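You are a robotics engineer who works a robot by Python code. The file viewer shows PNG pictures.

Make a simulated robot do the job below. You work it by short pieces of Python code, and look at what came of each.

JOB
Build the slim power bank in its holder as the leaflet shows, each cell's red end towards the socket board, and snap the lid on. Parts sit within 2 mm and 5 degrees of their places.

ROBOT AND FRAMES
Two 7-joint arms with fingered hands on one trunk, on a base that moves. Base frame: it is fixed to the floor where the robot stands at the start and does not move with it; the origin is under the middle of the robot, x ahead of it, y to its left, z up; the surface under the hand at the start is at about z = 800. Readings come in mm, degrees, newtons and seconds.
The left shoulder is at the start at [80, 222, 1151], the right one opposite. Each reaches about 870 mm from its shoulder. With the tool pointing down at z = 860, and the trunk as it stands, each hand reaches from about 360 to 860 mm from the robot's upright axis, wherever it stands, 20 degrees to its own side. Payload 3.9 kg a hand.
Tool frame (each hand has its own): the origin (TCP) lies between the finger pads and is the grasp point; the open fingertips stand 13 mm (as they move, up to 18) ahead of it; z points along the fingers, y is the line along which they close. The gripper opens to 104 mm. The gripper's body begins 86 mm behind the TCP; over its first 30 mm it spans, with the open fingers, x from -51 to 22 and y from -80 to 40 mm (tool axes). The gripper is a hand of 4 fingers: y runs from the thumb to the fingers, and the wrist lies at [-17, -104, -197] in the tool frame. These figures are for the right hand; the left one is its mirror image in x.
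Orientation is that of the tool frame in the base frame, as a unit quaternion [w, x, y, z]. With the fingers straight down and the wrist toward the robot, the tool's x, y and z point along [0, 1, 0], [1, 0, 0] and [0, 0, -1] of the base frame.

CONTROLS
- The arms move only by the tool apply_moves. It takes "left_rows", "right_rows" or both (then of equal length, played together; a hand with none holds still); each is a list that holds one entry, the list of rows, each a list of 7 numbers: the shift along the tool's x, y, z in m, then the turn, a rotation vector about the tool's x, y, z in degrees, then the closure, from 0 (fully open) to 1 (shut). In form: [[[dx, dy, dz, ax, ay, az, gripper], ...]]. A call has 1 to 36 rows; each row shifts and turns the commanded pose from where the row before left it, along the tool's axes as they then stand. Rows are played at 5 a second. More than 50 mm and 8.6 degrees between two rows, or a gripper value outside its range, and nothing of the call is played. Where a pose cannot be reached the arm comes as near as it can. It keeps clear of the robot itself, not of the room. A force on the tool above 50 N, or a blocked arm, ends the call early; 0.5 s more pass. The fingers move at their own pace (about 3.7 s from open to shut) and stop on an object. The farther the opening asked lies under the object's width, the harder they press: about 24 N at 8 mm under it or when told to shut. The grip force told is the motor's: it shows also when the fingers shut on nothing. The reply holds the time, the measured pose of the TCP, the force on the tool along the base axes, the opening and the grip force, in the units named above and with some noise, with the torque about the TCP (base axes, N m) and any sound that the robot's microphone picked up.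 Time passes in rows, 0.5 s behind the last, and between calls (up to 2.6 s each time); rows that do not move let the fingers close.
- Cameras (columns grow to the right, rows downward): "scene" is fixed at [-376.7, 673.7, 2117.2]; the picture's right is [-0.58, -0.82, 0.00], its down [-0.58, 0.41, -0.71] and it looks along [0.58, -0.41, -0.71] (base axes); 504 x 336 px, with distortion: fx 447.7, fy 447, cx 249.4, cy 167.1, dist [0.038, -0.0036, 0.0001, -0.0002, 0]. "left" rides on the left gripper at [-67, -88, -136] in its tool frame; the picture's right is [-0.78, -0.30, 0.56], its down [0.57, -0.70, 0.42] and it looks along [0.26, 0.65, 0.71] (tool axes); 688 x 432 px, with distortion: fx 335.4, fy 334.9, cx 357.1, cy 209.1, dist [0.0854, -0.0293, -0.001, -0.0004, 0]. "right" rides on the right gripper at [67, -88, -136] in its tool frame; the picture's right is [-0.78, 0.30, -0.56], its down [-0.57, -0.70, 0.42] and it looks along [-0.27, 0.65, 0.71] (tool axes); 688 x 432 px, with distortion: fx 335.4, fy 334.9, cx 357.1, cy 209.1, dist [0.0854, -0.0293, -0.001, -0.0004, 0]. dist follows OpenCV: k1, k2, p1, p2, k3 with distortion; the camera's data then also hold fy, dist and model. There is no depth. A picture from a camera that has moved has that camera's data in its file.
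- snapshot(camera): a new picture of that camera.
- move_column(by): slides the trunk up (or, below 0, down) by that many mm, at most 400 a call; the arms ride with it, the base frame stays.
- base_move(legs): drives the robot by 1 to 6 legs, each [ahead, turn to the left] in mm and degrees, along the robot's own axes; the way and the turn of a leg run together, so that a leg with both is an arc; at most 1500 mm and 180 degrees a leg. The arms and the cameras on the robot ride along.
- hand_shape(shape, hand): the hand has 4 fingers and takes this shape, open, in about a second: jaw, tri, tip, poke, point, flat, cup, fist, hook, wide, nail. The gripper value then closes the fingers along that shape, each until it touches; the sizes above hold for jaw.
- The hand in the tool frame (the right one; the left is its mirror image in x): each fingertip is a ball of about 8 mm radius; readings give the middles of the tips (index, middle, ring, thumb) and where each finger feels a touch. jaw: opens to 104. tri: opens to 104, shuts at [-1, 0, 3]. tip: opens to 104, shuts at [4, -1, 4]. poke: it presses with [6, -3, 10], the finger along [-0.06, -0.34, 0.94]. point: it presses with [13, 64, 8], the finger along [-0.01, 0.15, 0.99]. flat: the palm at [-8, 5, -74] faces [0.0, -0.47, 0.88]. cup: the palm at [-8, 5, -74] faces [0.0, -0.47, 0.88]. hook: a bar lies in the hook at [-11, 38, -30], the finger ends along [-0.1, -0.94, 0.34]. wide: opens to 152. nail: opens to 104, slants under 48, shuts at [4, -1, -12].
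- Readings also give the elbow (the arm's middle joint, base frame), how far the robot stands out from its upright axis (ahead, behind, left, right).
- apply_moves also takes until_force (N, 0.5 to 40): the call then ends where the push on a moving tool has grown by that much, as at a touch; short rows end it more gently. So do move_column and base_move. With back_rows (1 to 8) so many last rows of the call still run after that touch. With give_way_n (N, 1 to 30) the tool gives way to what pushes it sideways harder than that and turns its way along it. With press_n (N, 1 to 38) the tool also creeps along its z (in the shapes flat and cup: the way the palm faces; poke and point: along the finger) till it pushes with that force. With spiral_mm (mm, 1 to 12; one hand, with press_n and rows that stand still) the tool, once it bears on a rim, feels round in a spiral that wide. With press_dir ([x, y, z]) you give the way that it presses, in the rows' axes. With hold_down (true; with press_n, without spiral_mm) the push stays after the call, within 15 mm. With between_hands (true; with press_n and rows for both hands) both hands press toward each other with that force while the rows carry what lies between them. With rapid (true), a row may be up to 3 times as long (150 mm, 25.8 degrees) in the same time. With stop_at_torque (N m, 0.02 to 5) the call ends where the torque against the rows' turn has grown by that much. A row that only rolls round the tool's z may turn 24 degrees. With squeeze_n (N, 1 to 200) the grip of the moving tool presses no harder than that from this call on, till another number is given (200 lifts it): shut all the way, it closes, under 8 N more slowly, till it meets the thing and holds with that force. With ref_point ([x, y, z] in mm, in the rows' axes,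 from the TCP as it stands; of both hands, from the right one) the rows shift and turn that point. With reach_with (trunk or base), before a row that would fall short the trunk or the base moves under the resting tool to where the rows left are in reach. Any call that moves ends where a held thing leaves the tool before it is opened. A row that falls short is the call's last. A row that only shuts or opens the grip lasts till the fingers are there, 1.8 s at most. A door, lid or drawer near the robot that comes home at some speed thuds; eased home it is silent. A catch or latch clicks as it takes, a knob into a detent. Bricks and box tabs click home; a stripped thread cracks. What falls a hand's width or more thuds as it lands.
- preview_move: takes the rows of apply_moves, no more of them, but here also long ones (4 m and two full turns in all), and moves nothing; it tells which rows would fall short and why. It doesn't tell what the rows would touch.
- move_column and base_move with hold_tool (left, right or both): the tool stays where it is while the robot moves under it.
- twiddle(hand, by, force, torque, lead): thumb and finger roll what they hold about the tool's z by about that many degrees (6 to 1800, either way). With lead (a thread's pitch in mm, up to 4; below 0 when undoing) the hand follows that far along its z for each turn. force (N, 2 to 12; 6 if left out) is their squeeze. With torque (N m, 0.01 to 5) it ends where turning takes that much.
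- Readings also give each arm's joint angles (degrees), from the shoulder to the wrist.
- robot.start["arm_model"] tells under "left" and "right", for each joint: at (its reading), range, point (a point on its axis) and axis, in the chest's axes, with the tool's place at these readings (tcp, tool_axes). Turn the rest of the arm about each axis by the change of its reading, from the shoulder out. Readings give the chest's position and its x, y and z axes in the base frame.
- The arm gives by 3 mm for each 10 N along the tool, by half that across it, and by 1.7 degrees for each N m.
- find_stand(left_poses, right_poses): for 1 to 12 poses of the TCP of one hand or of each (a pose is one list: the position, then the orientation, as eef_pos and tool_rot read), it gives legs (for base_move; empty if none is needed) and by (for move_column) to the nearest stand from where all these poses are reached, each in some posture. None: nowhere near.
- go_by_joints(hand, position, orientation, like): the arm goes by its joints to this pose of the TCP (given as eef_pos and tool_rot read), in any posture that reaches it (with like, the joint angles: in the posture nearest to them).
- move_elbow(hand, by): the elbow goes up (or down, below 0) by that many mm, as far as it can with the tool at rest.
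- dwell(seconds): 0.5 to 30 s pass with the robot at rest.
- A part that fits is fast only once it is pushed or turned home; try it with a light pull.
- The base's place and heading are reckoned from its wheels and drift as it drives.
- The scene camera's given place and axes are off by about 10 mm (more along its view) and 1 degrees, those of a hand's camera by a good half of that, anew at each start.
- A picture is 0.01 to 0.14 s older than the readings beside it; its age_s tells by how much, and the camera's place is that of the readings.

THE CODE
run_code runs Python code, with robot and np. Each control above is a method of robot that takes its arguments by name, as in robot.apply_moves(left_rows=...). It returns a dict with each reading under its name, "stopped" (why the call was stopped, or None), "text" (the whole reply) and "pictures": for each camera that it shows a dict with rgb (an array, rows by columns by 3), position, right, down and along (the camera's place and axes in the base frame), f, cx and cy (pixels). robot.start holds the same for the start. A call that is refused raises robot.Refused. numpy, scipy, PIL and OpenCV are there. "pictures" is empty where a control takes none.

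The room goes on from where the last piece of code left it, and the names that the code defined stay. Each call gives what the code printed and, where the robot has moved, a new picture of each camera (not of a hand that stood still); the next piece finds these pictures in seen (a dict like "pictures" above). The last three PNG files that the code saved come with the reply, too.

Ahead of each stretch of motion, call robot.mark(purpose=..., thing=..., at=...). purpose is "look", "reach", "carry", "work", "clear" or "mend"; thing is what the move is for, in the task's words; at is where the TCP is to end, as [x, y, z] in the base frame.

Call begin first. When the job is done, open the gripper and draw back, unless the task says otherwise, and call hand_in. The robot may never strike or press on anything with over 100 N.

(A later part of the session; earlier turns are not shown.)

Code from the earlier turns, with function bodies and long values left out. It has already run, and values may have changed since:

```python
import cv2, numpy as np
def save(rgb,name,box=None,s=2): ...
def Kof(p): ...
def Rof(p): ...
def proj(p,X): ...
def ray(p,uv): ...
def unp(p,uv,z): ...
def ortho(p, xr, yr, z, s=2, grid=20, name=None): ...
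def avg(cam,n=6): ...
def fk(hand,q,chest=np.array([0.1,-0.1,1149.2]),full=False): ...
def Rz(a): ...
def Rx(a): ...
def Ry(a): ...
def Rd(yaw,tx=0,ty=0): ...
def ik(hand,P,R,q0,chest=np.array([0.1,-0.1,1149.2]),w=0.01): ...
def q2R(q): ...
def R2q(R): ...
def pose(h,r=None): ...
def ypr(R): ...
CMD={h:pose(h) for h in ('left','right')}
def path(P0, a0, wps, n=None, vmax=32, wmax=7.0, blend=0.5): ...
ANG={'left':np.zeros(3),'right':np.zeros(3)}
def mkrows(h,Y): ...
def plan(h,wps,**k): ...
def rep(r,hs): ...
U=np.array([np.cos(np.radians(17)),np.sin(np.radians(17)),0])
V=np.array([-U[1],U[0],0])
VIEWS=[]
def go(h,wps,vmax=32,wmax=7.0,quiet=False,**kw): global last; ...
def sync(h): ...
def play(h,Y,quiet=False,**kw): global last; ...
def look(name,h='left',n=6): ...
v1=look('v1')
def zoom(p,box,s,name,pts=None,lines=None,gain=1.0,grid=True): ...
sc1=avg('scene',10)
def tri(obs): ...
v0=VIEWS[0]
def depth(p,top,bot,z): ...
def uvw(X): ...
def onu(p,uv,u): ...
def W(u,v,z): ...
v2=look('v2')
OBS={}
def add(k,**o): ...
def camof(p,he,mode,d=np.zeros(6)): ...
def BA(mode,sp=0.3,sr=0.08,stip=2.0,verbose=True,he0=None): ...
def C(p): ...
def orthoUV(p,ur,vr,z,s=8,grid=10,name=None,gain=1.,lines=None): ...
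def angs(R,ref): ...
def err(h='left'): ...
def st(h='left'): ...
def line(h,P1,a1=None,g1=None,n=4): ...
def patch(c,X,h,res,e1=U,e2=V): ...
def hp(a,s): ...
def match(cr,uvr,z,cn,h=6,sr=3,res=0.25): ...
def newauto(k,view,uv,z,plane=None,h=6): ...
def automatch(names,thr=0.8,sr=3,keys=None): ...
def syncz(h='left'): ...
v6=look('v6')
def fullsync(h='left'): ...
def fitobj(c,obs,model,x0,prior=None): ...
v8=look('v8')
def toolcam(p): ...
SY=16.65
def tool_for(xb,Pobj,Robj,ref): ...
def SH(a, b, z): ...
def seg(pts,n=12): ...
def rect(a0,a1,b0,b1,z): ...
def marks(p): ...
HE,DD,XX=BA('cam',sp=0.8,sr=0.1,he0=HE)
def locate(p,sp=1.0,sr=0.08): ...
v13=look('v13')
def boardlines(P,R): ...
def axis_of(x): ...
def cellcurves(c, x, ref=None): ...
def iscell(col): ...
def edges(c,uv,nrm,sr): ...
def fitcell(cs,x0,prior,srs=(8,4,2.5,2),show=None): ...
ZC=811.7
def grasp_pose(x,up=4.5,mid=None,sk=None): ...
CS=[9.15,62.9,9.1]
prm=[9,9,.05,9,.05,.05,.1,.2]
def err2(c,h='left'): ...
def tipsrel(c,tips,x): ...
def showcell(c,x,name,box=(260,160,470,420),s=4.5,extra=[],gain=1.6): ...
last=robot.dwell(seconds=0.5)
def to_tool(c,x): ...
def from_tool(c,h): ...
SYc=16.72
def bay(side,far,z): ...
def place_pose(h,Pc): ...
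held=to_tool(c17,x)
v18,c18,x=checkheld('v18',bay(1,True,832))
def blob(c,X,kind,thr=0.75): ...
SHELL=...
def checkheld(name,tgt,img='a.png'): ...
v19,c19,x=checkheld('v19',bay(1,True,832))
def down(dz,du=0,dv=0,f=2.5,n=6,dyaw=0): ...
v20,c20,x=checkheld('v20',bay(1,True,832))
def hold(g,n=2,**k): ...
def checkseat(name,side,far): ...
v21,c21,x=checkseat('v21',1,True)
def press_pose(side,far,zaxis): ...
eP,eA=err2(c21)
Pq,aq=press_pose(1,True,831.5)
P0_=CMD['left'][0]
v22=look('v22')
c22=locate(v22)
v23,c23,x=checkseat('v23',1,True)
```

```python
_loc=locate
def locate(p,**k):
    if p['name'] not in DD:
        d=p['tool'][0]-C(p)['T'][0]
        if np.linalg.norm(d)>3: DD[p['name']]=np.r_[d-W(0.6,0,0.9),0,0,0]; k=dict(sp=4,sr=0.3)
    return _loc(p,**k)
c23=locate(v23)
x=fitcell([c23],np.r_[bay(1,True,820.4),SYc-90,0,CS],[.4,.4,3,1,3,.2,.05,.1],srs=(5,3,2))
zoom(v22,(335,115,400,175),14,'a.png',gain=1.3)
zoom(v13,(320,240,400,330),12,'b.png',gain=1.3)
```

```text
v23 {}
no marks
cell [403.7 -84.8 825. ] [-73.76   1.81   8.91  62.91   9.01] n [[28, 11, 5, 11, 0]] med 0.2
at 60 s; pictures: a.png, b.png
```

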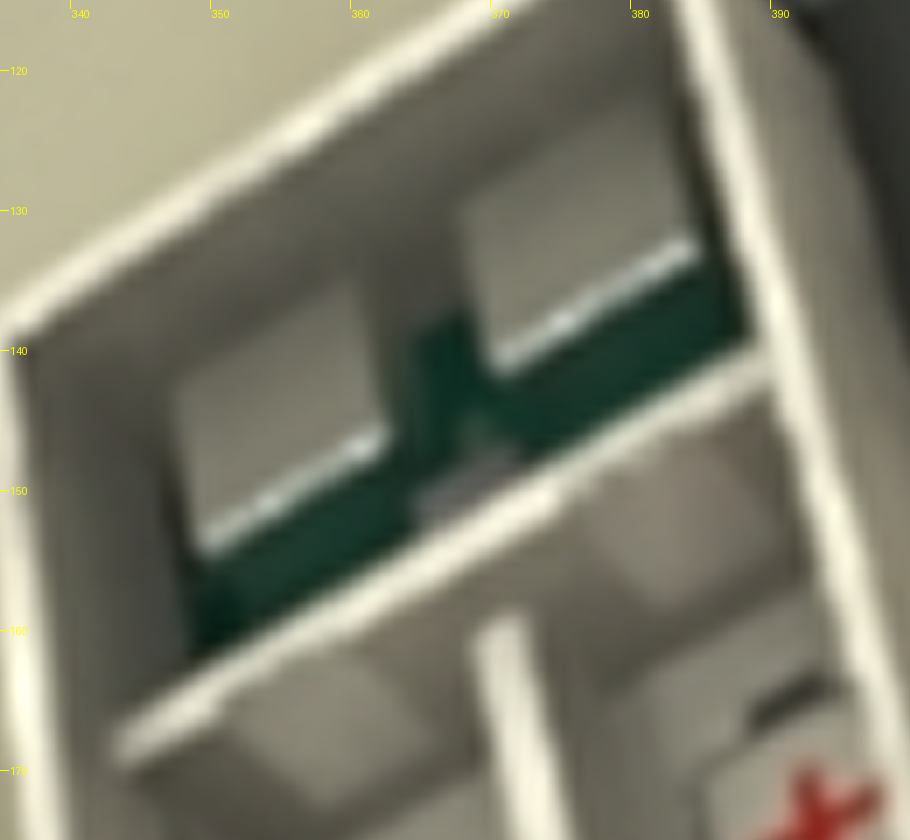

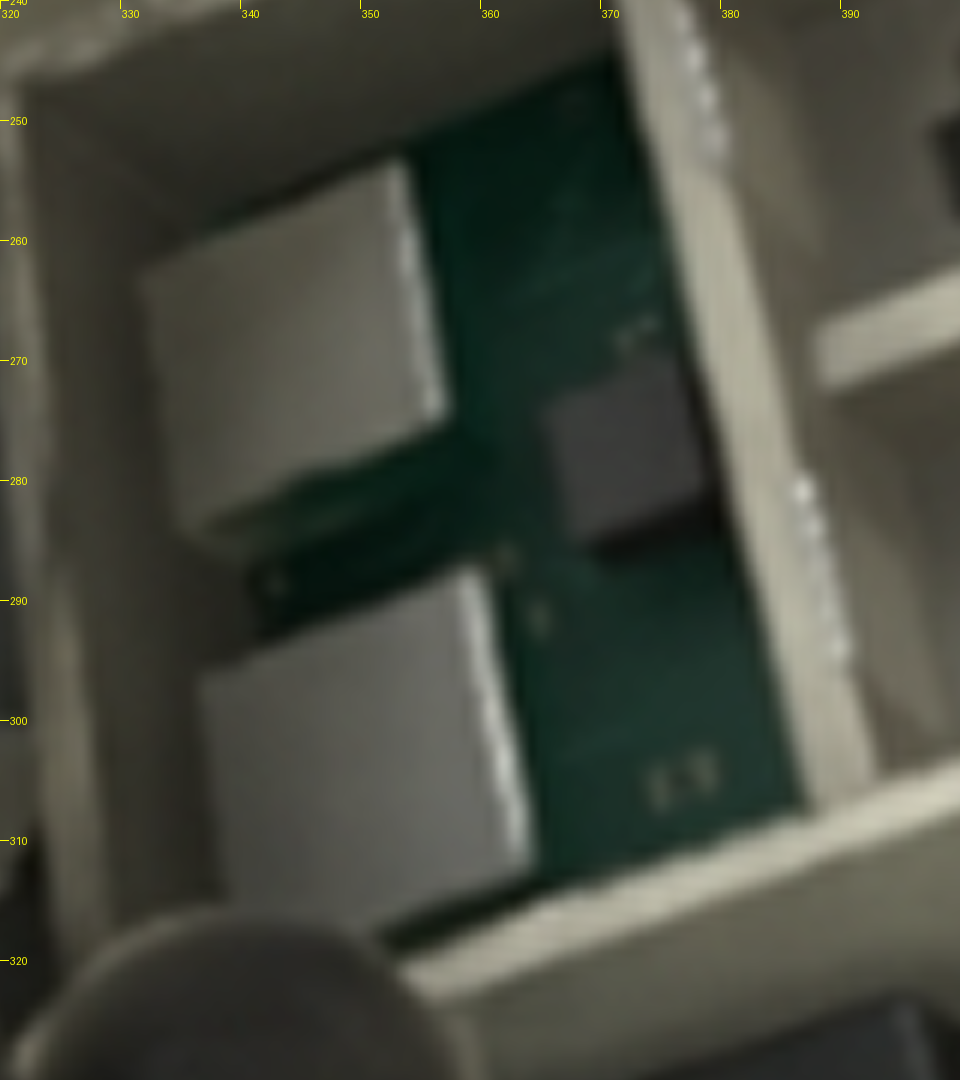

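```python
o22=dict(sA2=(349.3,154.7),sA3=(362.8,146.2),sA4=(360,135),sB1=(368,130),sB2=(370.3,141.7),sB3=(385,132.8),sB4=(381.7,121.3))
o13=dict(sA2=(364.6,312.2),sA3=(360.2,286.8),sA4=(336.3,296.5),sB1=(335,284.5),sB2=(357.4,275),sB3=(353.7,252.8),sB4=(331.3,262.7))
for k in o22:
    X,e=tri([(C(v22),o22[k]),(C(v13),o13[k])]); print(k,uvw(X),e)
print('floor at corner',uvw(onu(C(v8),[(448,272)],414.8)),uvw(onu(C(v8),[(545.5,203)],370.6)),uvw(onu(C(v8),[(621.3,270.6)],371.8)))
print('on rest: socket top',np.mean([XX[k][2] for k in o22]),'mat',XX['speck3'][2])
print('rest top',uvw(onu(C(v6),[(368,266),(359.7,287.7)],unp(C(v6),[(373,269.5)],802.5)[0]@U)))
print(uvw(v23['tool'][0]-C(v23)['T'][0]),angs(v23['tool'][1],-60),angs(C(v23)['T'][1],-60))
add('plusNF',v23=(358.3,181)); add('plusNN',v23=(384,166.5)); add('minFN',v23=(419.8,315)); c23=_loc(v23,sp=4,sr=.5)
x=fitcell([c23],np.r_[bay(1,True,820.4),SYc-90,0,CS],[.4,.4,3,1,3,.2,.05,.1],srs=(5,3,2))
```

```text
sA2 [[ 409.4 -203.8  821.5]] [array([ 0., -0.]), array([0.1, 0. ])]
sA3 [[ 396.3 -203.5  821.8]] [array([-0. ,  0.1]), array([-0.1, -0.1])]
sA4 [[ 396.6 -217.1  822.1]] [array([-0. , -0.3]), array([0.4, 0.2])]
sB1 [[ 389.4 -217.5  821.3]] [array([0. , 0.1]), array([-0.1, -0. ])]
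sB2 [[ 389.4 -203.8  821.5]] [array([ 0., -0.]), array([0., 0.])]
sB3 [[ 376.2 -203.4  821.7]] [array([ 0., -0.]), array([0.1, 0. ])]
sB4 [[ 376.4 -217.4  821.7]] [array([-0. , -0.3]), array([0.4, 0.2])]
floor at corner [[ 414.8 -221.8  803.9]] [[ 370.6 -219.6  808.3]] [[ 371.8 -188.   809.9]]
on rest: socket top 819.6329953278876 mat 802.450791568126
rest top [[ 483.9 -253.   809. ]
 [ 483.9 -236.4  809. ]]
[[-0.   1.3 -0.4]] [-61.40913609  -2.03116654   0.54667119] [-61.45925014  -2.25090293   0.66262323]
v23 {}
v23 {'plusNF': (0.92, [-0.3, 0.4]), 'plusNN': (0.9, [0.0, 0.4]), 'plusFN': (0.9, [0.0, 0.1]), 'minNF': (0.94, [-0.1, -0.2]), 'minNN': (0.95, [0.0, -0.2]), 'minFN': (0.75, [-0.2, -0.2])}
d [[-0.8  2.2 -0.6]] [ 0.17  0.19 -0.25] rms 0.19 true tool [[408.  -83.8 842.9]] read [[408.8 -84.8 843.2]]
cell [404.3 -85.6 821.9] [-70.78  -4.73   9.02  62.87   9.22] n [[30, 10, 6, 12, 12]] med 0.22
at 60 s; pictures: none, as the robot has not moved
```

```python
eP=W(0.4,1.0,2.4)
ab=np.array([-61.3,9,0]); tipI=np.array([-8.2,17.4,4.6])
Pb=W(392.8,-207.3,832.5)-Rd(*ab)@tipI; print(uvw(Pb))
robot.mark(purpose='work',thing='socket board',at=[float(v) for v in (Pb-[0,0,6]).round(0)])
P0_=CMD['left'][0]
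r=go('left',[(np.r_[P0_[:2],858],ANG['left'],0.77,2),(np.r_[(Pb+eP)[:2],858],ab+eA,0.77),(np.r_[(Pb+eP)[:2],853],ab+eA,0.77,1.5),(Pb+eP,ab+eA,0.77,1.5)]); st()
v24=look('v24'); c24=locate(v24); Pt,Rt=c24['T']; print(uvw(Pt+v24['tips'][[0,3]]@Rt.T))
zoom(c24,(270,170,470,400),5,'a.png',gain=1.5,lines=[proj(c24,L) for L in SHELL])
```

```text
[[ 397.5 -189.5  839.8]]
t 62.9 stopped None
left [437.2 -65.6 839.8] ypr [-61.39   9.01   0.4 ] F [0.4, 0.9, -0.4] T [-0.01, 0.0, -0.01] w 26.5 gf 0.0 
  tips [[-7.7, 19.7, 3.3], [11.4, -2.9, -46.8], [30.0, -6.8, -54.3], [-0.1, -21.0, 2.9]] q [55.0, 39.3, -70.6, 120.8, 50.2, -67.5, 29.5] elb [321.4, 342.5, 1035.5]
{"left joints allow a turn about the tool's z of": [200.0, -130.0]}
  uvz [ 398.9 -190.6  839.8] ang [-61.39   9.01   0.4 ] cmd [ 397.9 -188.5  842.2] [-61.31   8.94   0.32] G 0.7700000000000002
v24 {'plusNN': (0.94, [1.1, 0.8]), 'minNF': (0.96, [0.7, 0.6]), 'minNN': (0.95, [0.9, 0.5])}
v24 {'plusNN': (0.94, [0.1, 0.0]), 'minNF': (0.96, [-0.1, 0.0]), 'minNN': (0.96, [-0.0, -0.1])}
d [[-1.4 -0.6  1. ]] [ 0.01  0.   -0.04] rms 0.12 true tool [[ 397.2 -190.   840.2]] read [[ 398.9 -190.6  839.8]]
[[ 393.5 -210.   833.8]
 [ 392.8 -169.2  840.6]]
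at 63 s; pictures: scene, left, a.png
```

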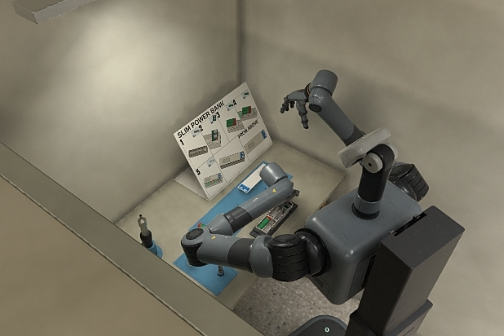

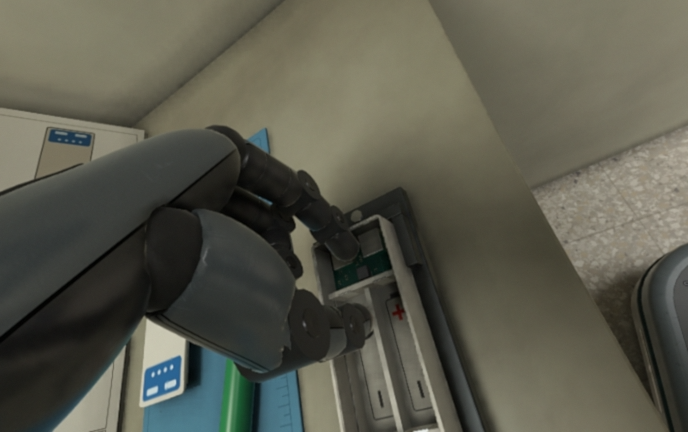

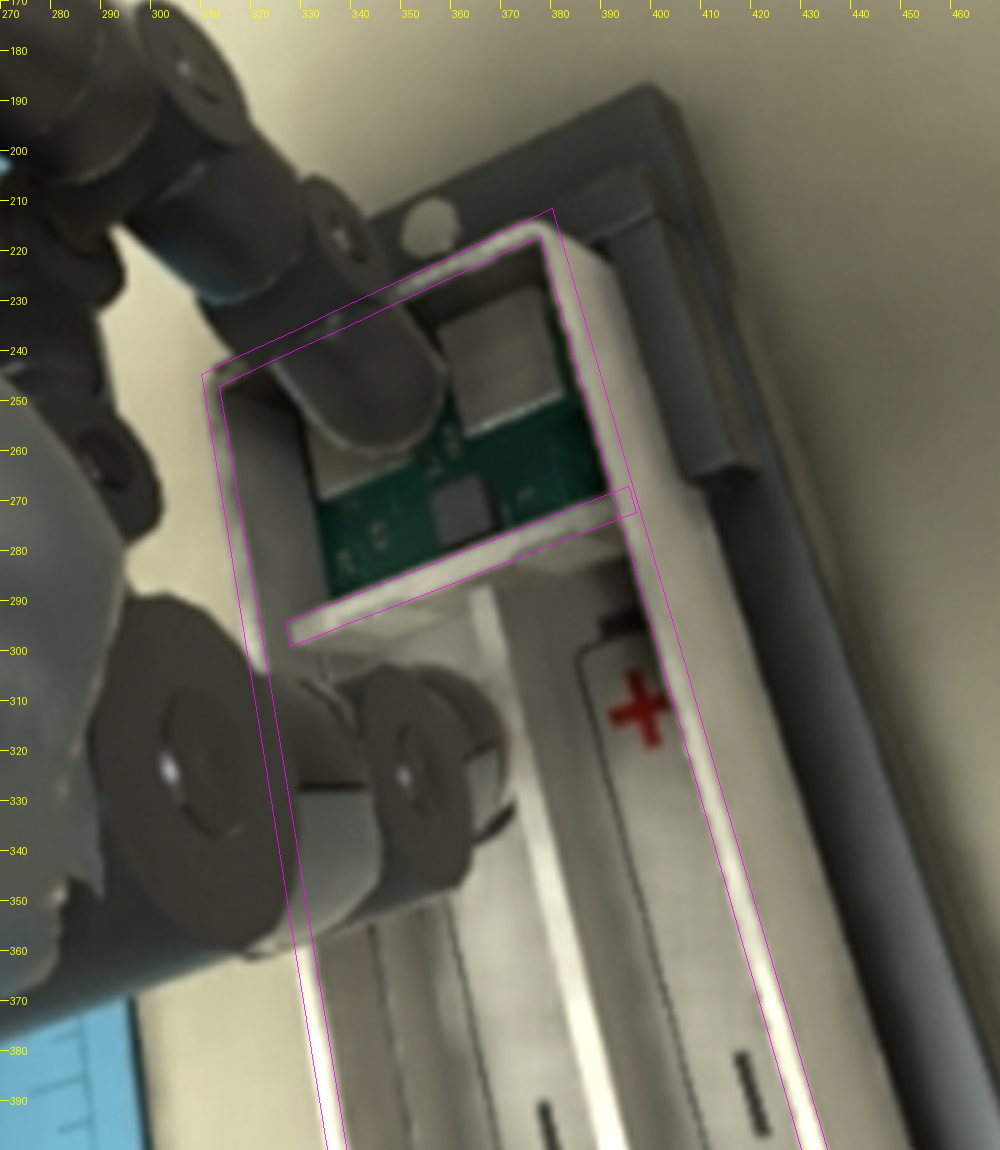

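```python
r=down(13,du=-0.6,dv=2.8,f=14,n=7)
v25=look('v25'); DD['v25']=np.r_[v25['tool'][0]-C(v25)['T'][0]-W(1,0,0),0,0,0]; c25=_loc(v25,sp=4,sr=.4); Pt,Rt=c25['T']; print(uvw(Pt+v25['tips'][[0,3]]@Rt.T))
zoom(c25,(290,190,440,350),7,'a.png',gain=1.7,lines=[proj(c25,L) for L in SHELL]+[(proj(c25,L),1) for L in boardlines(W(392.85,-204.4,815.7),Rz(SY-90))[1:]])
```

```text
t 65.1 stopped stopped in row 7 (left hand): the force on the tool changed by as much as was asked; the commanded pose now lies on the row's line, as far along as the tool got
left [434.6 -63.9 838.2] ypr [-61.44   8.01   0.15] F [-1.8, 1.4, 4.2] T [-0.09, 0.06, -0.07] w 21.9 gf 0.1 
  tips [[-7.5, 17.6, 4.8], [11.4, -2.9, -46.8], [30.0, -6.8, -54.3], [-0.1, -21.0, 2.9]] q [53.9, 39.8, -70.6, 121.3, 49.0, -66.3, 29.4] elb [315.5, 346.0, 1034.9]
{'left_touch': [[-12.2, 18.6, 13.8], None, None, None], "left joints allow a turn about the tool's z of": [200.0, -130.0], 'heard': 'snap', 'stopped in row 7 (left hand)': "the force on the tool changed by as much as was asked; the commanded pose now lies on the row's line, as far along as the tool got"}
  uvz [ 396.9 -188.2  838.2] ang [-61.44   8.01   0.15] cmd [ 397.3 -185.7  840.6] [-61.31   8.94   0.32] G 0.7700000000000002
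v25 {'plusNN': (0.93, [-0.3, 0.2]), 'minNF': (0.96, [-0.5, 0.3]), 'minNN': (0.96, [-0.6, 0.2])}
v25 {'plusNN': (0.93, [0.0, 0.0]), 'minNF': (0.96, [0.0, 0.0]), 'minNN': (0.95, [-0.0, -0.0])}
d [[-0.7 -1.2  0.3]] [ 0.08  0.06 -0.3 ] rms 0.04 true tool [[ 396.2 -188.5  838. ]] read [[ 396.9 -188.2  838.2]]
[[ 392.2 -206.4  830.9]
 [ 392.  -167.8  838. ]]
at 65 s; pictures: scene, left, a.png
```

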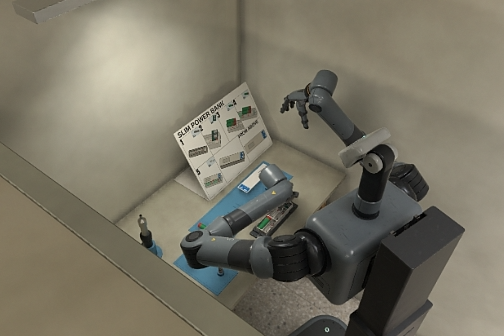

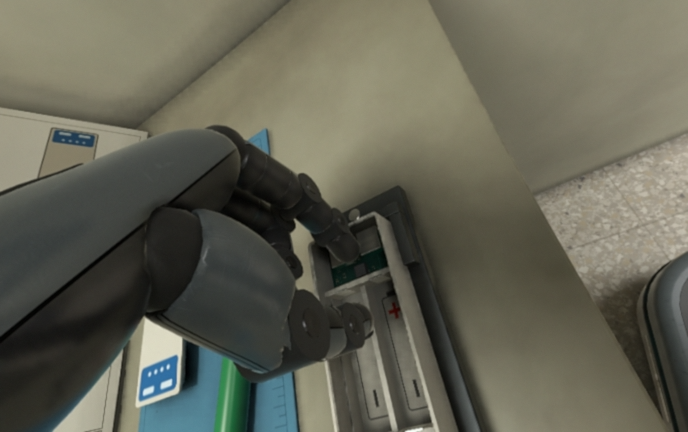

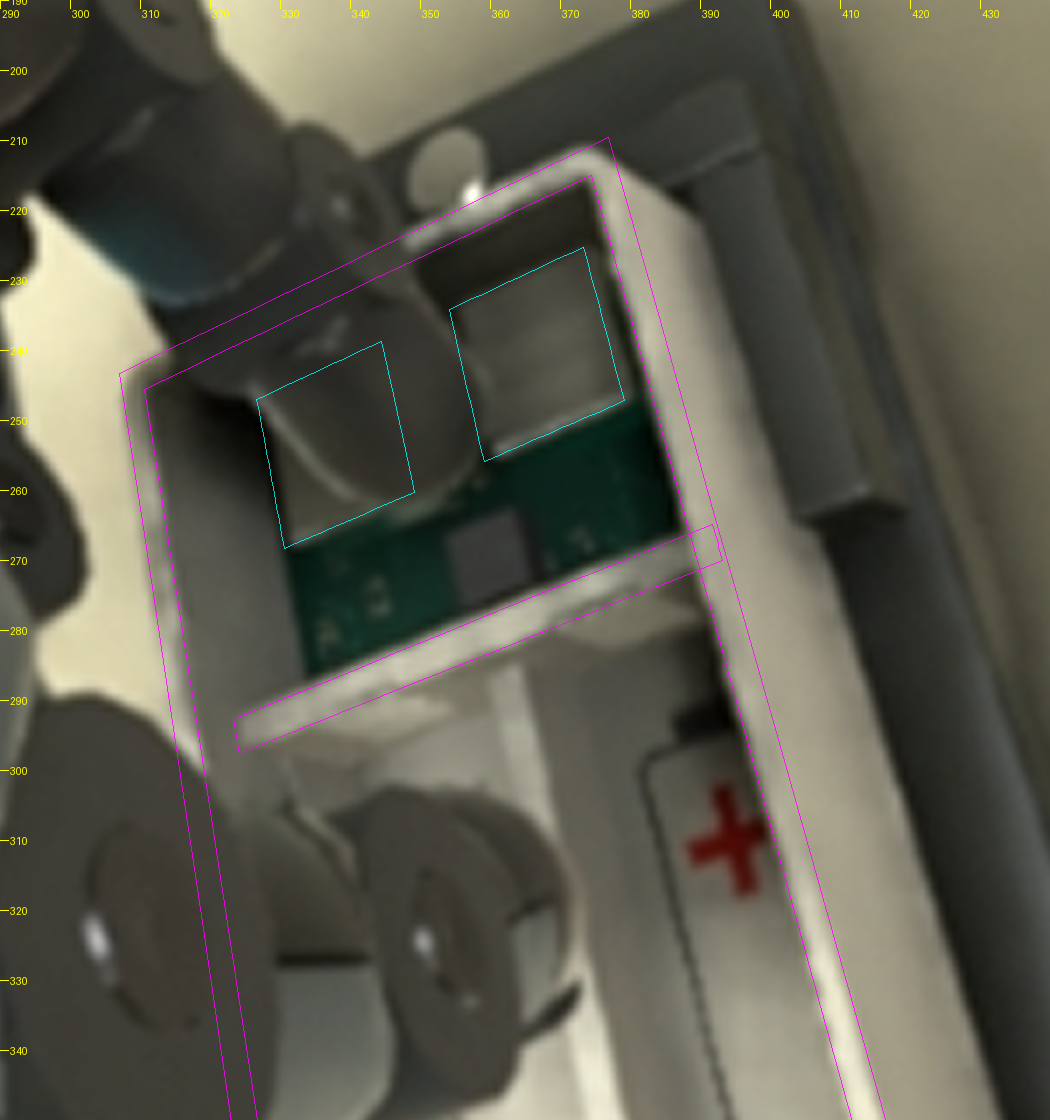

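```python
fullsync(); CMD['left']=(CMD['left'][0]+W(0,1.5,1.5),CMD['left'][1])
print('posts',unp(sc1,[(191,264),(221.5,274),(153,255)],802).round())
for b,t in (((191,264),(189.5,249)),((221.5,274),(220.5,261)),((153,255),(140.5,215))):
    X=unp(sc1,[b],802)[0]; zs=np.arange(0,250); e=np.linalg.norm(proj(sc1,X+np.outer(zs,[0,0,1]))-t,axis=1); print(X.round(),zs[e.argmin()])
cD=fitcell([C(v0)],np.r_[W(561,55,ZC),19,0,CS],prm)
MID=np.array([-5.1,0,3.9]); SK=8.5
def grasp_pose(x,up=5.0):
    a=np.array([x[3]+SK,0,0]); P=x[:3]+0.4*axis_of(x)+[0,0,up]-Rd(*a)@np.array([-4.7,0,3.9]); return P,a
Pg,ag=grasp_pose(cD); P0_=CMD['left'][0]
wps=[(P0_+[0,0,30],ANG['left']+[0,-2,0],0.77,2),((P0_+Pg)/2*[1,1,0]+[0,0,885],(-25,0,0),0.45),(Pg+[0,0,42],ag,0.2)]
Y=plan('left',wps); print(len(Y),robot.preview_move(left_rows=[mkrows('left',np.r_[Y,[np.r_[Pg,ag,0.2]]])])['text'])
q=np.array(last['left_joint angles'])
for y in list(Y[::3])+[Y[-1],np.r_[Pg,ag]]:
    q,e=ik('left',y[:3],Rd(*y[3:6]),q); print(y[:4].round(),q.round(),round(e,1),fk('left',q,full=True)[2][3].round())
```

```text
posts [[430. 347. 802.]
 [337. 283. 802.]
 [537. 436. 802.]]
[430. 347. 802.] 88
[337. 283. 802.] 78
[537. 436. 802.] 222
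cell [560.6  54.8 811.7] [ 2.125e+01 -1.000e-02  9.040e+00  6.284e+01  9.090e+00] n [[29, 29, 10, 16, 8]] med 0.3
18 every row is in reach
left fingertips at the last pose, as now bent (base frame): [[540.0, 220.0, 813.0], [512.0, 226.0, 864.0], [499.0, 241.0, 872.0], [502.0, 208.0, 815.0]]
[434. -62. 843. -61.] [ 54.  40. -70. 122.  49. -67.  30.] 0.0 [ 316.  351. 1035.]
[441. -40. 872. -56.] [ 52.  46. -66. 128.  48. -68.  34.] 0.0 [ 303.  375. 1041.]
[463.  35. 880. -36.] [ 37.  52. -54. 134.  37. -73.  44.] 0.0 [ 246.  418. 1015.]
[483. 101. 882. -17.] [ 27.  56. -47. 136.  28. -78.  55.] 0.0 [ 207.  438. 1004.]
[498. 152. 873.   3.] [ 24.  56. -44. 134.  22. -86.  69.] 0.0 [ 194.  442. 1000.]
[513. 203. 865.  23.] [ 24.  57. -43. 130.  20. -93.  83.] 0.0 [ 193.  445. 1003.]
[518. 221. 863.  30.] [ 25.  58. -44. 128.  21. -95.  88.] 0.0 [ 195.  447. 1008.]
[518. 221. 821.  30.] [ 22.  56. -48. 124.  16. -90.  90.] 0.0 [187. 443. 996.]
at 65 s; pictures: scene
```

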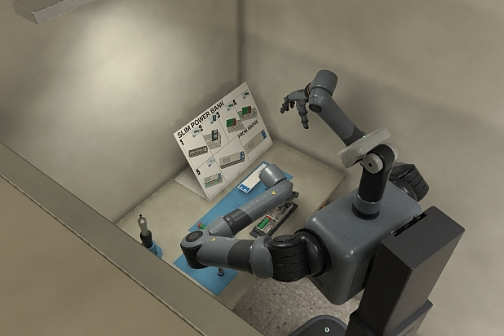

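```python
cD[3]=19.5; Pg,ag=grasp_pose(cD)
robot.mark(purpose='reach',thing='second cell',at=[float(v) for v in Pg.round(0)])
r=go('left',[(P0_+[0,0,30],ANG['left']+[0,-2,0],0.77,2),((P0_+Pg)/2*[1,1,0]+[0,0,885],(-22,0,0),0.45),(Pg+[0,0,36],ag,0.24)]); st()
v26=look('v26'); c26=C(v26)
cD=fitcell([c26],np.r_[cD[:5],CS],prm,show='a.png')
cD2=fitcell([C(v0),C(v2),c26],np.r_[cD[:5],CS],[9,9,2,9,2,.05,.1,.2])
print(uvw(c26['T'][0]))
```

```text
t 68.8 stopped None
left [519.  219.  854.5] ypr [27.74  0.08  0.35] F [-0.4, 0.2, 0.2] T [0.02, -0.01, 0.01] w 79.1 gf 0.0 
  tips [[-10.8, 46.8, 3.9], [11.4, -2.9, -46.8], [30.0, -6.8, -54.3], [-0.3, -47.9, 2.5]] q [30.3, 63.9, -51.3, 128.9, 24.6, -90.2, 93.0] elb [204.6, 460.7, 1040.0]
{"left joints allow a turn about the tool's z of": [260.0, -70.0]}
  uvz [560.4  57.7 854.5] ang [27.74  0.08  0.35] cmd [560.1  59.5 856.6] [28.  0.  0.] G 0.24000000000000005
cell [560.8  56.5 811.7] [ 1.989e+01 -1.000e-02  9.280e+00  6.296e+01  8.880e+00] n [[29, 29, 10, 16, 6]] med 0.25
cell [560.8  55.9 811.8] [20.17  0.35  9.   62.81  8.99] n [[30, 30, 11, 16, 12], [23, 21, 10, 16, 0], [29, 29, 11, 16, 5]] med 0.49
[[559.1  57.  854.8]]
at 69 s; pictures: scene, left, a.png
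```

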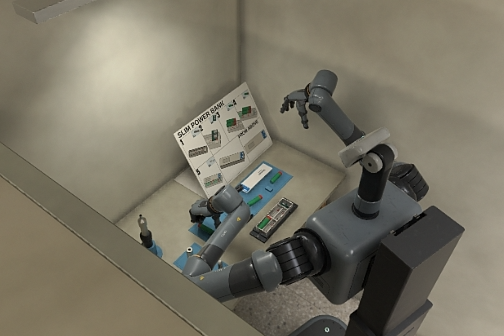

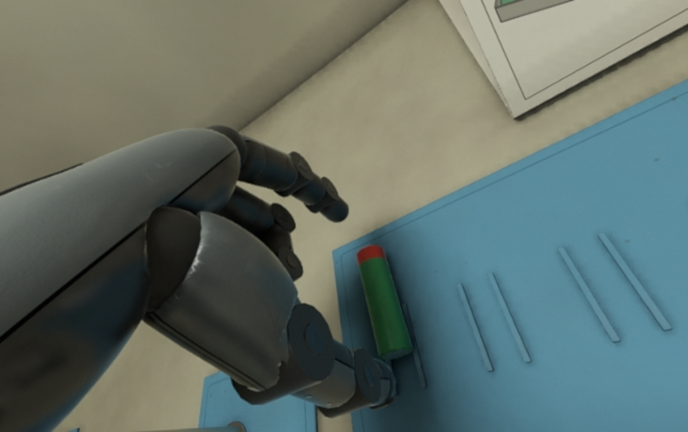

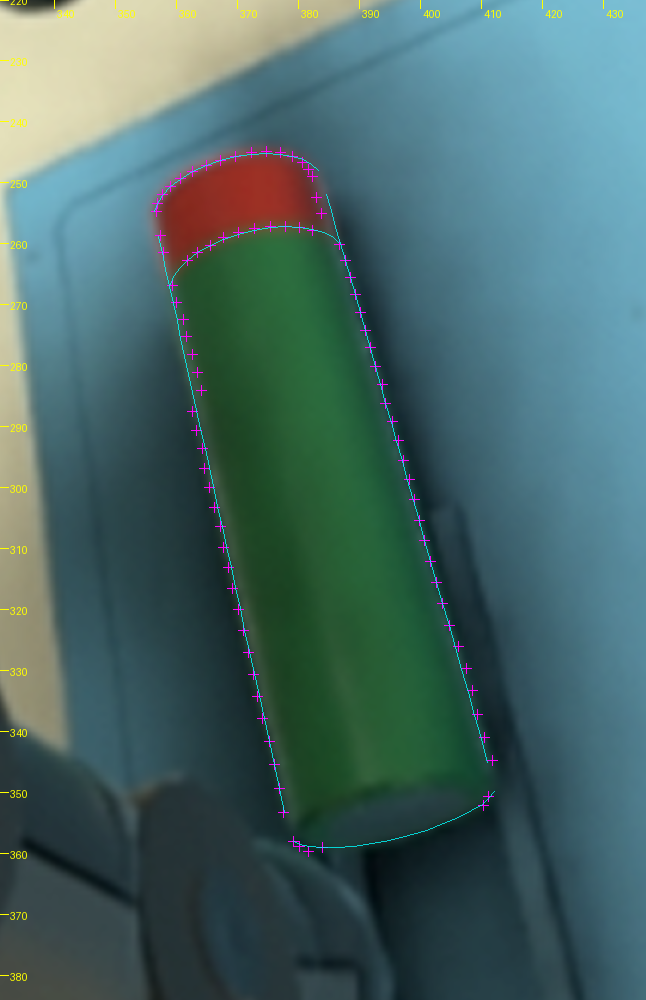

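```python
TC=np.array([[-10.0,37.0,4.7],[0.0,-37.3,3.2]])
LK=['bar1','bar2','dot2','dot4','G','arn','tickend','matc1b','lidc']
def loc2(p):
    DD[p['name']]=np.r_[(p['tool'][0]-W(0.4,0,0.5)-C(p)['T'][0])*0.5,0,0,0]
    automatch([p['name']],sr=4,thr=0.85,keys=LK)
    n=sum(p['name'] in OBS[k] for k in OBS)
    return _loc(p) if n>=3 else C(p)
def pick(x,c,tag):
    global held
    Pg,ag=grasp_pose(x); eP,eA=err2(c); print(uvw(Pg),ag,uvw(eP),eA)
    go('left',[(Pg+eP+[0,0,18],ag+eA,0.24,1),(Pg+eP,ag+eA,0.24,2)],quiet=True)
    if last['stopped']: rep(last,['left']); return None
    p=look(tag+'a'); c=loc2(p); x=fitcell([c],np.r_[x[:5],CS],prm); t=tipsrel(c,TC,x); print(t)
    Pg,ag=grasp_pose(x); d=Pg-c['T'][0]; print('corr',uvw(d))
    if np.linalg.norm(d)>4: return None
    Y=line('left',CMD['left'][0]+0.8*d,n=1); Y=np.r_[Y,Y,Y]; Y[:,6]=[0.3,1,1]
    r=play('left',Y,squeeze_n=14); st()
    p=look(tag+'b'); c=loc2(p); x=fitcell([c],np.r_[x[:5],CS],prm); print(tipsrel(c,p['tips'][[0,3]],x))
    if 'left_touch' in r: print(tipsrel(c,[t for t in r['left_touch'] if t is not None],x))
    showcell(c,x,'a.png'); held=to_tool(c,x); print(held); return x
c26=loc2(v26); cD=fitcell([c26],np.r_[cD[:5],CS],prm)
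x=pick(cD,c26,'v27')
```

```text
v26 []
cell [561.1  56.7 811.7] [ 1.989e+01 -1.000e-02  9.270e+00  6.293e+01  8.930e+00] n [[29, 29, 10, 16, 6]] med 0.23
[[560.5  61.3 820.6]] [28.38768564  0.          0.        ] [[0.6 2.1 2.2]] [ 0.03927872 -0.04734729 -0.27678753]
v27a []
cell [559.9  55.8 811.7] [ 2.026e+01 -2.000e-02  9.220e+00  6.288e+01  9.050e+00] n [[30, 29, 10, 16, 1]] med 0.22
[[ 40.    0.6   2.7]
 [-34.9   0.1   3.9]]
corr [[-2.2 -0.8  1.6]]
t 72.3 stopped None
left [517.3 221.8 821.7] ypr [28.25 -0.22 -0.14] F [0.4, -0.6, 0.1] T [-0.02, 0.0, -0.04] w 61.9 gf 14.2 
  tips [[-9.9, 34.8, 3.2], [11.0, -2.7, -53.1], [29.9, -6.2, -61.1], [0.9, -40.3, 3.2]] q [27.6, 62.6, -53.7, 126.0, 19.8, -86.7, 94.5] elb [196.7, 458.3, 1028.1]
{'left_mean force': [0.35, -0.04, -0.04], 'left_touch': [[-9.2, 30.7, 4.6], None, None, [-0.5, -34.0, 3.0]], 'right_mean force': [-0.01, -0.13, -0.32], "left joints allow a turn about the tool's z of": [260.0, -70.0]}
  uvz [559.5  60.9 821.7] ang [28.25 -0.22 -0.14] cmd [559.4  62.8 824.1] [28.43 -0.05 -0.28] G 1.0
v27b []
cell [557.2  55.5 811.7] [ 1.904e+01 -3.000e-02  9.230e+00  6.290e+01  9.010e+00] n [[30, 26, 10, 16, 0]] med 0.23
[[ 37.9   0.    6.4]
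 [-37.9  -1.5   5.9]]
[[ 33.8   0.    5. ]
 [-31.5  -1.8   6.2]]
(array([-3.76295651, -2.65531608,  9.37147008]), array([-0.16173502,  0.98681569,  0.00604807]))
at 72 s; pictures: scene, left, a.png
```

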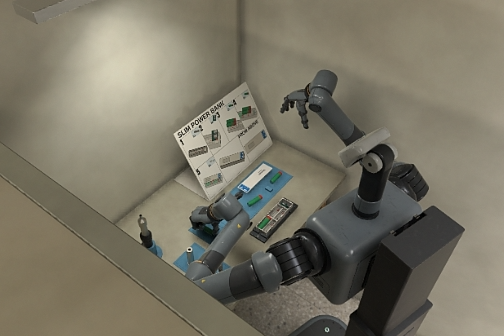

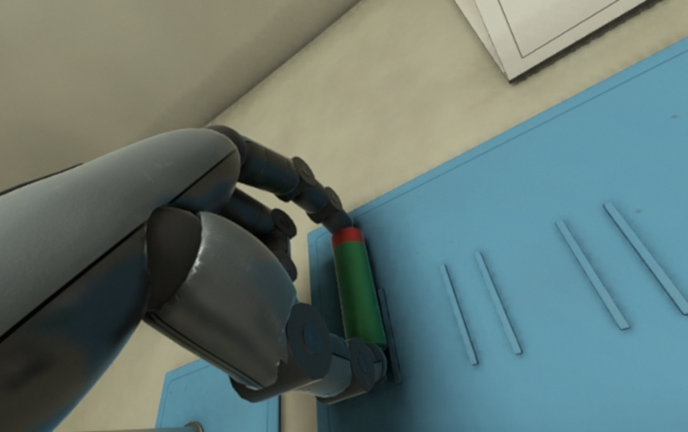

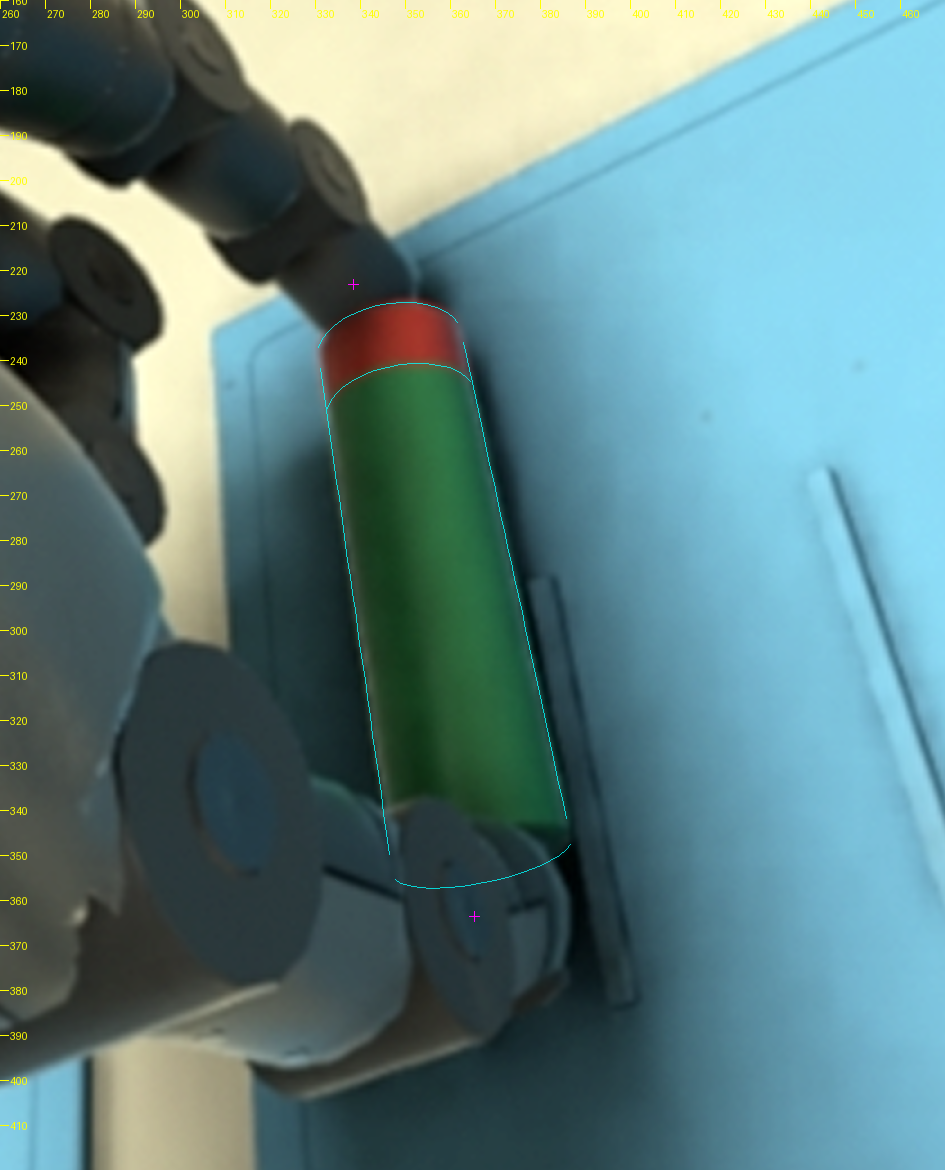

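```python
def carry(side,far,name,tag,eP=W(1.0,0.5,3.0)):
    Pp,ap=place_pose(held,bay(side,far,841)); ap=ap+[-0.6,0,0.2]
    robot.mark(purpose='carry',thing=name,at=[float(v) for v in (Pp-[0,0,9]).round(0)])
    P0_=CMD['left'][0]
    r=go('left',[(P0_+[0,0,42],ANG['left'],1,3),(Pp+eP+[0,0,18],ap,1),(Pp+eP,ap,1,2)]); st()
    if r['stopped']: fullsync(); return None
    return checkheld(tag,bay(side,far,832))
v28,c28,x=carry(-1,True,'second cell','v28')
```

```text
t 77.0 stopped None
left [395.8  29.9 849.9] ypr [-64.82  -0.19   0.31] F [0.9, 1.2, -0.5] T [0.01, 0.0, 0.02] w 59.5 gf 13.9 
  tips [[-10.6, 35.6, 3.9], [11.1, -1.7, -56.2], [29.4, -4.6, -63.2], [-0.3, -39.8, 3.5]] q [40.1, 65.0, -64.5, 140.7, 48.0, -52.2, 21.4] elb [230.7, 455.0, 1060.8]
{'left_touch': [[-9.1, 30.7, 3.4], None, None, [-1.0, -34.0, 2.8]], "left joints allow a turn about the tool's z of": [210.0, -80.0]}
  uvz [387.2 -87.1 849.9] ang [-64.82  -0.19   0.31] cmd [387.2 -85.4 853.4] [-64.57  -0.35   0.2 ] G 1.0
v28 {}
no marks
cell [382.9 -87.5 840. ] [-74.02   0.79   8.78  62.91   8.99] n [[29, 14, 11, 16, 0]] med 0.3
moved in hand [-1.06  0.34  0.01] to go [-0.8  3.6 -8. ] rigid [-1.8  3.1 -8. ] yaw 0.74 pitch 0.79
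at 77 s; pictures: scene, left, a.png
```

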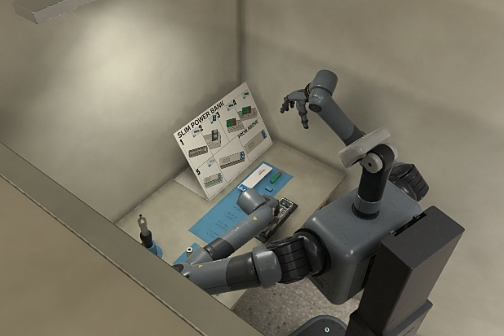

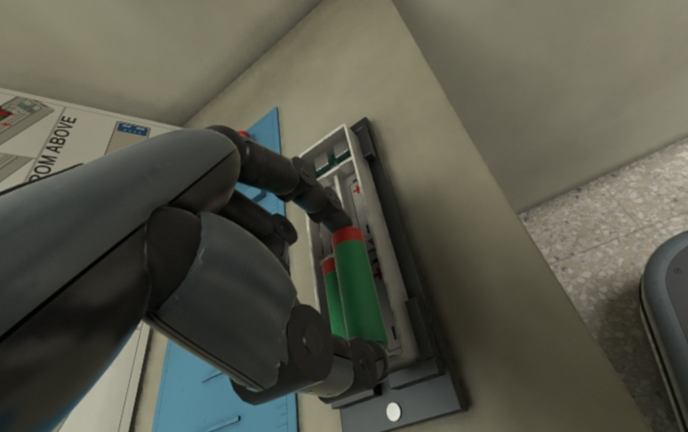

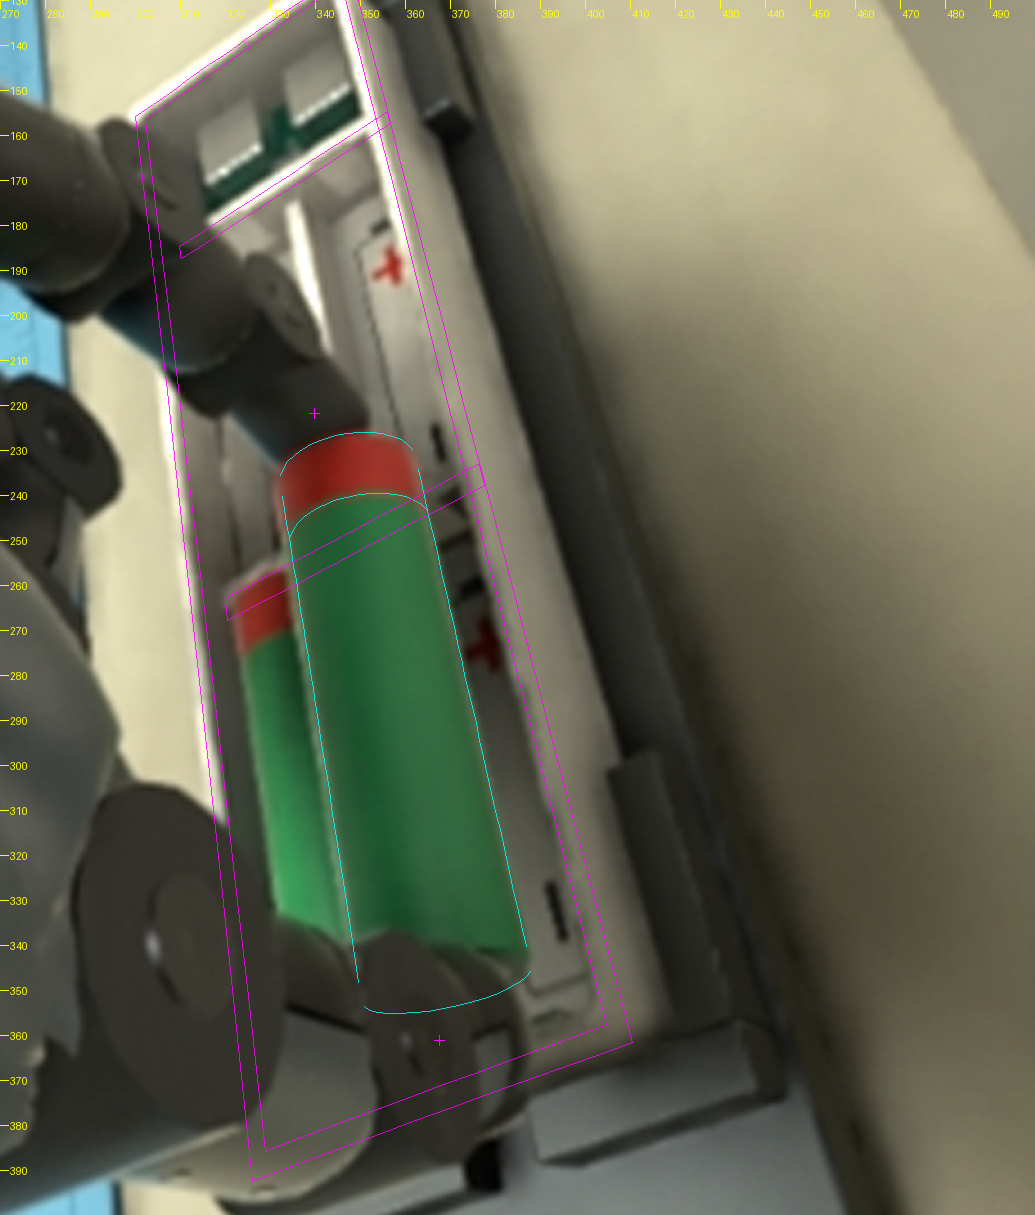

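```python
def disc(c,X,rad=3.9):
    g=np.arange(-9,9.01,.2); A,B=np.meshgrid(g,g,indexing='ij')
    uv=proj(c,X+A.reshape(-1,1)*U+B.reshape(-1,1)*V).astype(np.float32).reshape(A.shape+(2,))
    if uv[15:-15,15:-15].min()<1 or uv[15:-15,15:-15,0].max()>686 or uv[15:-15,15:-15,1].max()>430: return None
    s=cv2.remap(c['rgb'].astype(np.float32).mean(2),uv[...,0],uv[...,1],cv2.INTER_CUBIC,borderMode=cv2.BORDER_REPLICATE); m=18
    T=cv2.GaussianBlur((np.hypot(A,B)<rad).astype(np.float32),(0,0),2)[m:-m,m:-m]; cc=cv2.matchTemplate(s,T,cv2.TM_CCOEFF_NORMED); i,j=np.unravel_index(cc.argmax(),cc.shape)
    if cc.max()<0.8 or min(i,j)==0 or max(i,j)>=2*m: return None
    d=np.array([i-m,j-m])*.2; return proj(c,X+d[0]*U+d[1]*V)[0]
XX['screwL']=W(393.7,-32.6,809.5)
ob=[]
for p in (v1,v18,v19,v20,v22):
    o=disc(C(p),XX['screwL']); print(p['name'],o)
    if o is not None: ob.append((C(p),o))
XX['screwL'],e=tri(ob); print(uvw(XX['screwL']),e)
_marks=marks
def marks(p):
    for k in ('screwL','screwR'):
        o=disc(C(p),XX[k])
        if o is not None: add(k,**{p['name']:tuple(o)}); print(k,o.round(1),end=' ')
    _marks(p)
add('plusNN',v28=(356.9,189)); add('minNN',v28=(367.4,228.3)); add('minFN',v28=(393.8,332.3)); add('plusFN',v28=(378.6,273))
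c28=locate(v28,sp=1.5)
def evalheld(c,tgt):
    x0=from_tool(c,held); x=fitcell([c],x0,[.4,.3,.3,2,2,.3,.05,.1],srs=(4,2.5,2)); h2=to_tool(c,x)
    print('moved in hand',(h2[0]-held[0]).round(2),'to go',uvw(tgt-x[:3])[0],'rigid',uvw(tgt-x0[:3])[0],'yaw',round(SYc-90-x[3],2),round(SYc-90-x0[3],2),'pitch',round(x[4],2)); return x
x=evalheld(c28,bay(-1,True,832))
showcell(c28,from_tool(c28,held),'a.png',box=(280,110,460,432),s=4,extra=[proj(c28,L) for L in SHELL]+[(proj(c28,k),2) for k in cellcurves(c28,np.r_[bay(1,True,821),SYc-90,0,CS])])
```

```text
v1 None
v18 [426.79253925 390.49218026]
v19 [425.83722532 389.48167818]
v20 [422.21744994 387.35257972]
v22 [427.76216184 397.84851554]
[[395.4 -33.3 806. ]] [array([-0.7, -0.3]), array([ 0.1, -0.5]), array([ 0.3, -0. ]), array([0.3, 0.9])]
v28 {}
screwL [392.7 411.5] v28 {'plusNN': (0.84, [0.3, 0.2]), 'plusFN': (0.84, [0.1, 0.1]), 'minNN': (0.98, [0.0, 0.0]), 'minFN': (0.96, [-0.2, -0.1])}
d [[-0.8  1.7 -0.6]] [-0.05  0.   -0.17] rms 0.37 true tool [[387.1 -87.4 848.9]] read [[387.2 -87.1 849.9]]
cell [382.  -85.8 839.4] [-74.18   0.83   8.78  62.91   8.99] n [[29, 14, 11, 16, 0]] med 0.3
moved in hand [-1.06  0.34  0.01] to go [ 0.   1.8 -7.4] rigid [-1.   1.4 -7.5] yaw 0.9 0.92 pitch 0.83
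at 77 s; pictures: a.png
```

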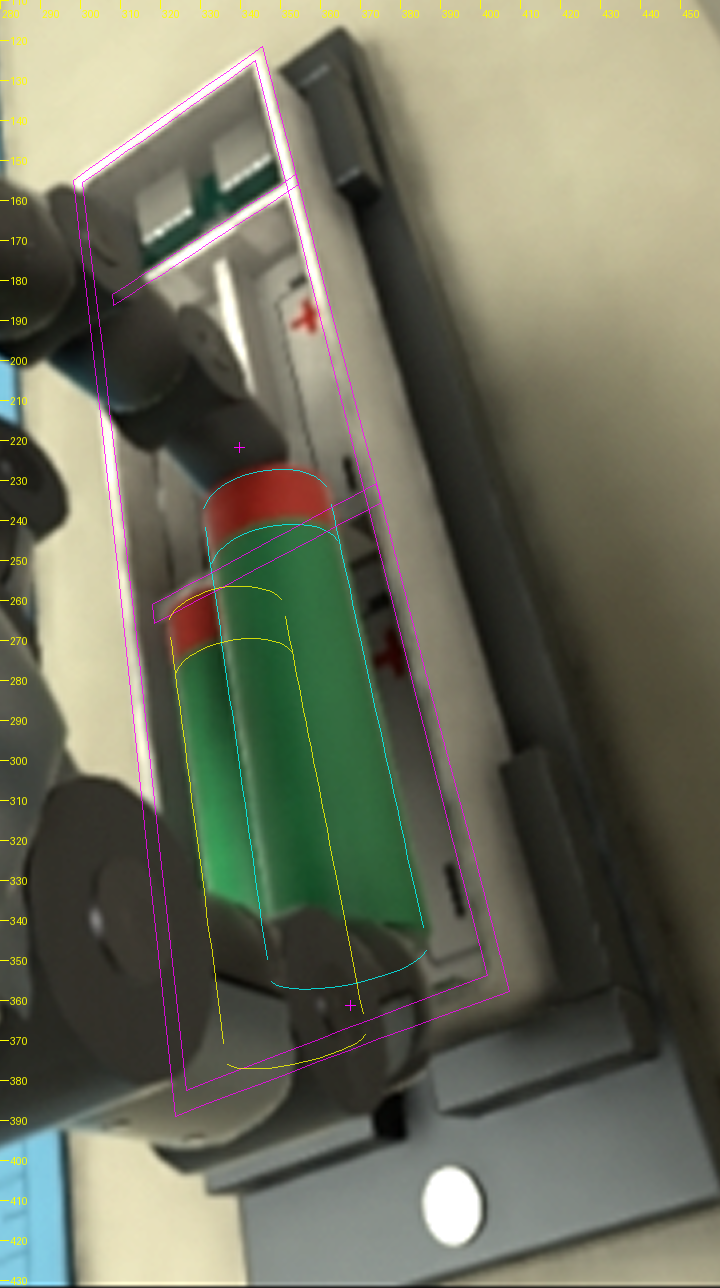

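```python
XX['screwL'],e=tri(ob+[(C(v1),(443.2,413.4))]); print(uvw(XX['screwL']))
def nudge(du,dv,dz,dyaw=0,n=3):
    P0_=CMD['left'][0].copy(); z0=pose('left')[0][2]
    r=play('left',line('left',P0_+W(du,dv,dz),ANG['left']+[dyaw,0,0],n=n),until_force=3)
    if r['stopped']:
        f=np.clip((pose('left')[0][2]-z0)/dz,0,1) if dz else 0.5; CMD['left']=(P0_+f*W(du,dv,dz),CMD['left'][1])
    st(); return r
def checkheld(name,tgt,img='a.png'):
    prev=VIEWS[-1]; p=look(name)
    DD[name]=np.r_[(p['tool'][0]-W(0.5,0,0.9)-C(p)['T'][0])*0.7,0,0,0]
    c=_loc(p,sp=1.3); x=evalheld(c,tgt)
    showcell(c,x,img,box=(280,110,480,432),s=4,extra=[proj(c,L) for L in SHELL]); return p,c,x
r=nudge(0,1.6,-3,0.8)
v29,c29,x=checkheld('v29',bay(-1,True,832))
```

```text
[[393.7 -32.7 810. ]]
t 77.9 stopped None
left [396.4  31.8 848. ] ypr [-63.65  -0.19   0.31] F [-0.1, -0.1, 0.4] T [-0.03, 0.02, 0.02] w 59.5 gf 13.5 
  tips [[-10.6, 35.6, 3.9], [11.1, -1.7, -56.2], [29.4, -4.6, -63.2], [-0.3, -39.8, 3.5]] q [39.2, 65.1, -64.5, 140.7, 46.5, -52.2, 22.4] elb [226.0, 457.6, 1060.8]
{'left_touch': [[-9.0, 30.5, 3.3], None, None, [0.0, -34.2, 2.8]], "left joints allow a turn about the tool's z of": [210.0, -80.0]}
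  uvz [388.4 -85.5 848. ] ang [-63.65  -0.19   0.31] cmd [387.2 -83.8 850.4] [-63.77  -0.35   0.2 ] G 1.0
screwL [388.9 407.7] v29 {'plusNN': (0.84, [1.2, -0.6]), 'plusFN': (0.82, [0.4, -0.3]), 'minNF': (0.8, [0.3, -1.7]), 'minNN': (0.98, [0.6, -0.6]), 'minFN': (0.93, [-0.2, -0.4])}
d [[ 0.4  0.3 -0.9]] [ 0.1   0.06 -0.25] rms 0.56 true tool [[388.2 -85.9 846. ]] read [[388.4 -85.5 848. ]]
cell [383.1 -84.4 836.5] [-73.48   1.18   8.76  62.91   8.99] n [[29, 14, 11, 16, 0]] med 0.45
moved in hand [-1.12  0.26  0.07] to go [-1.   0.4 -4.5] rigid [-2.1 -0.  -4.6] yaw 0.2 -0.11 pitch 1.18
at 78 s; pictures: scene, left, a.png
```

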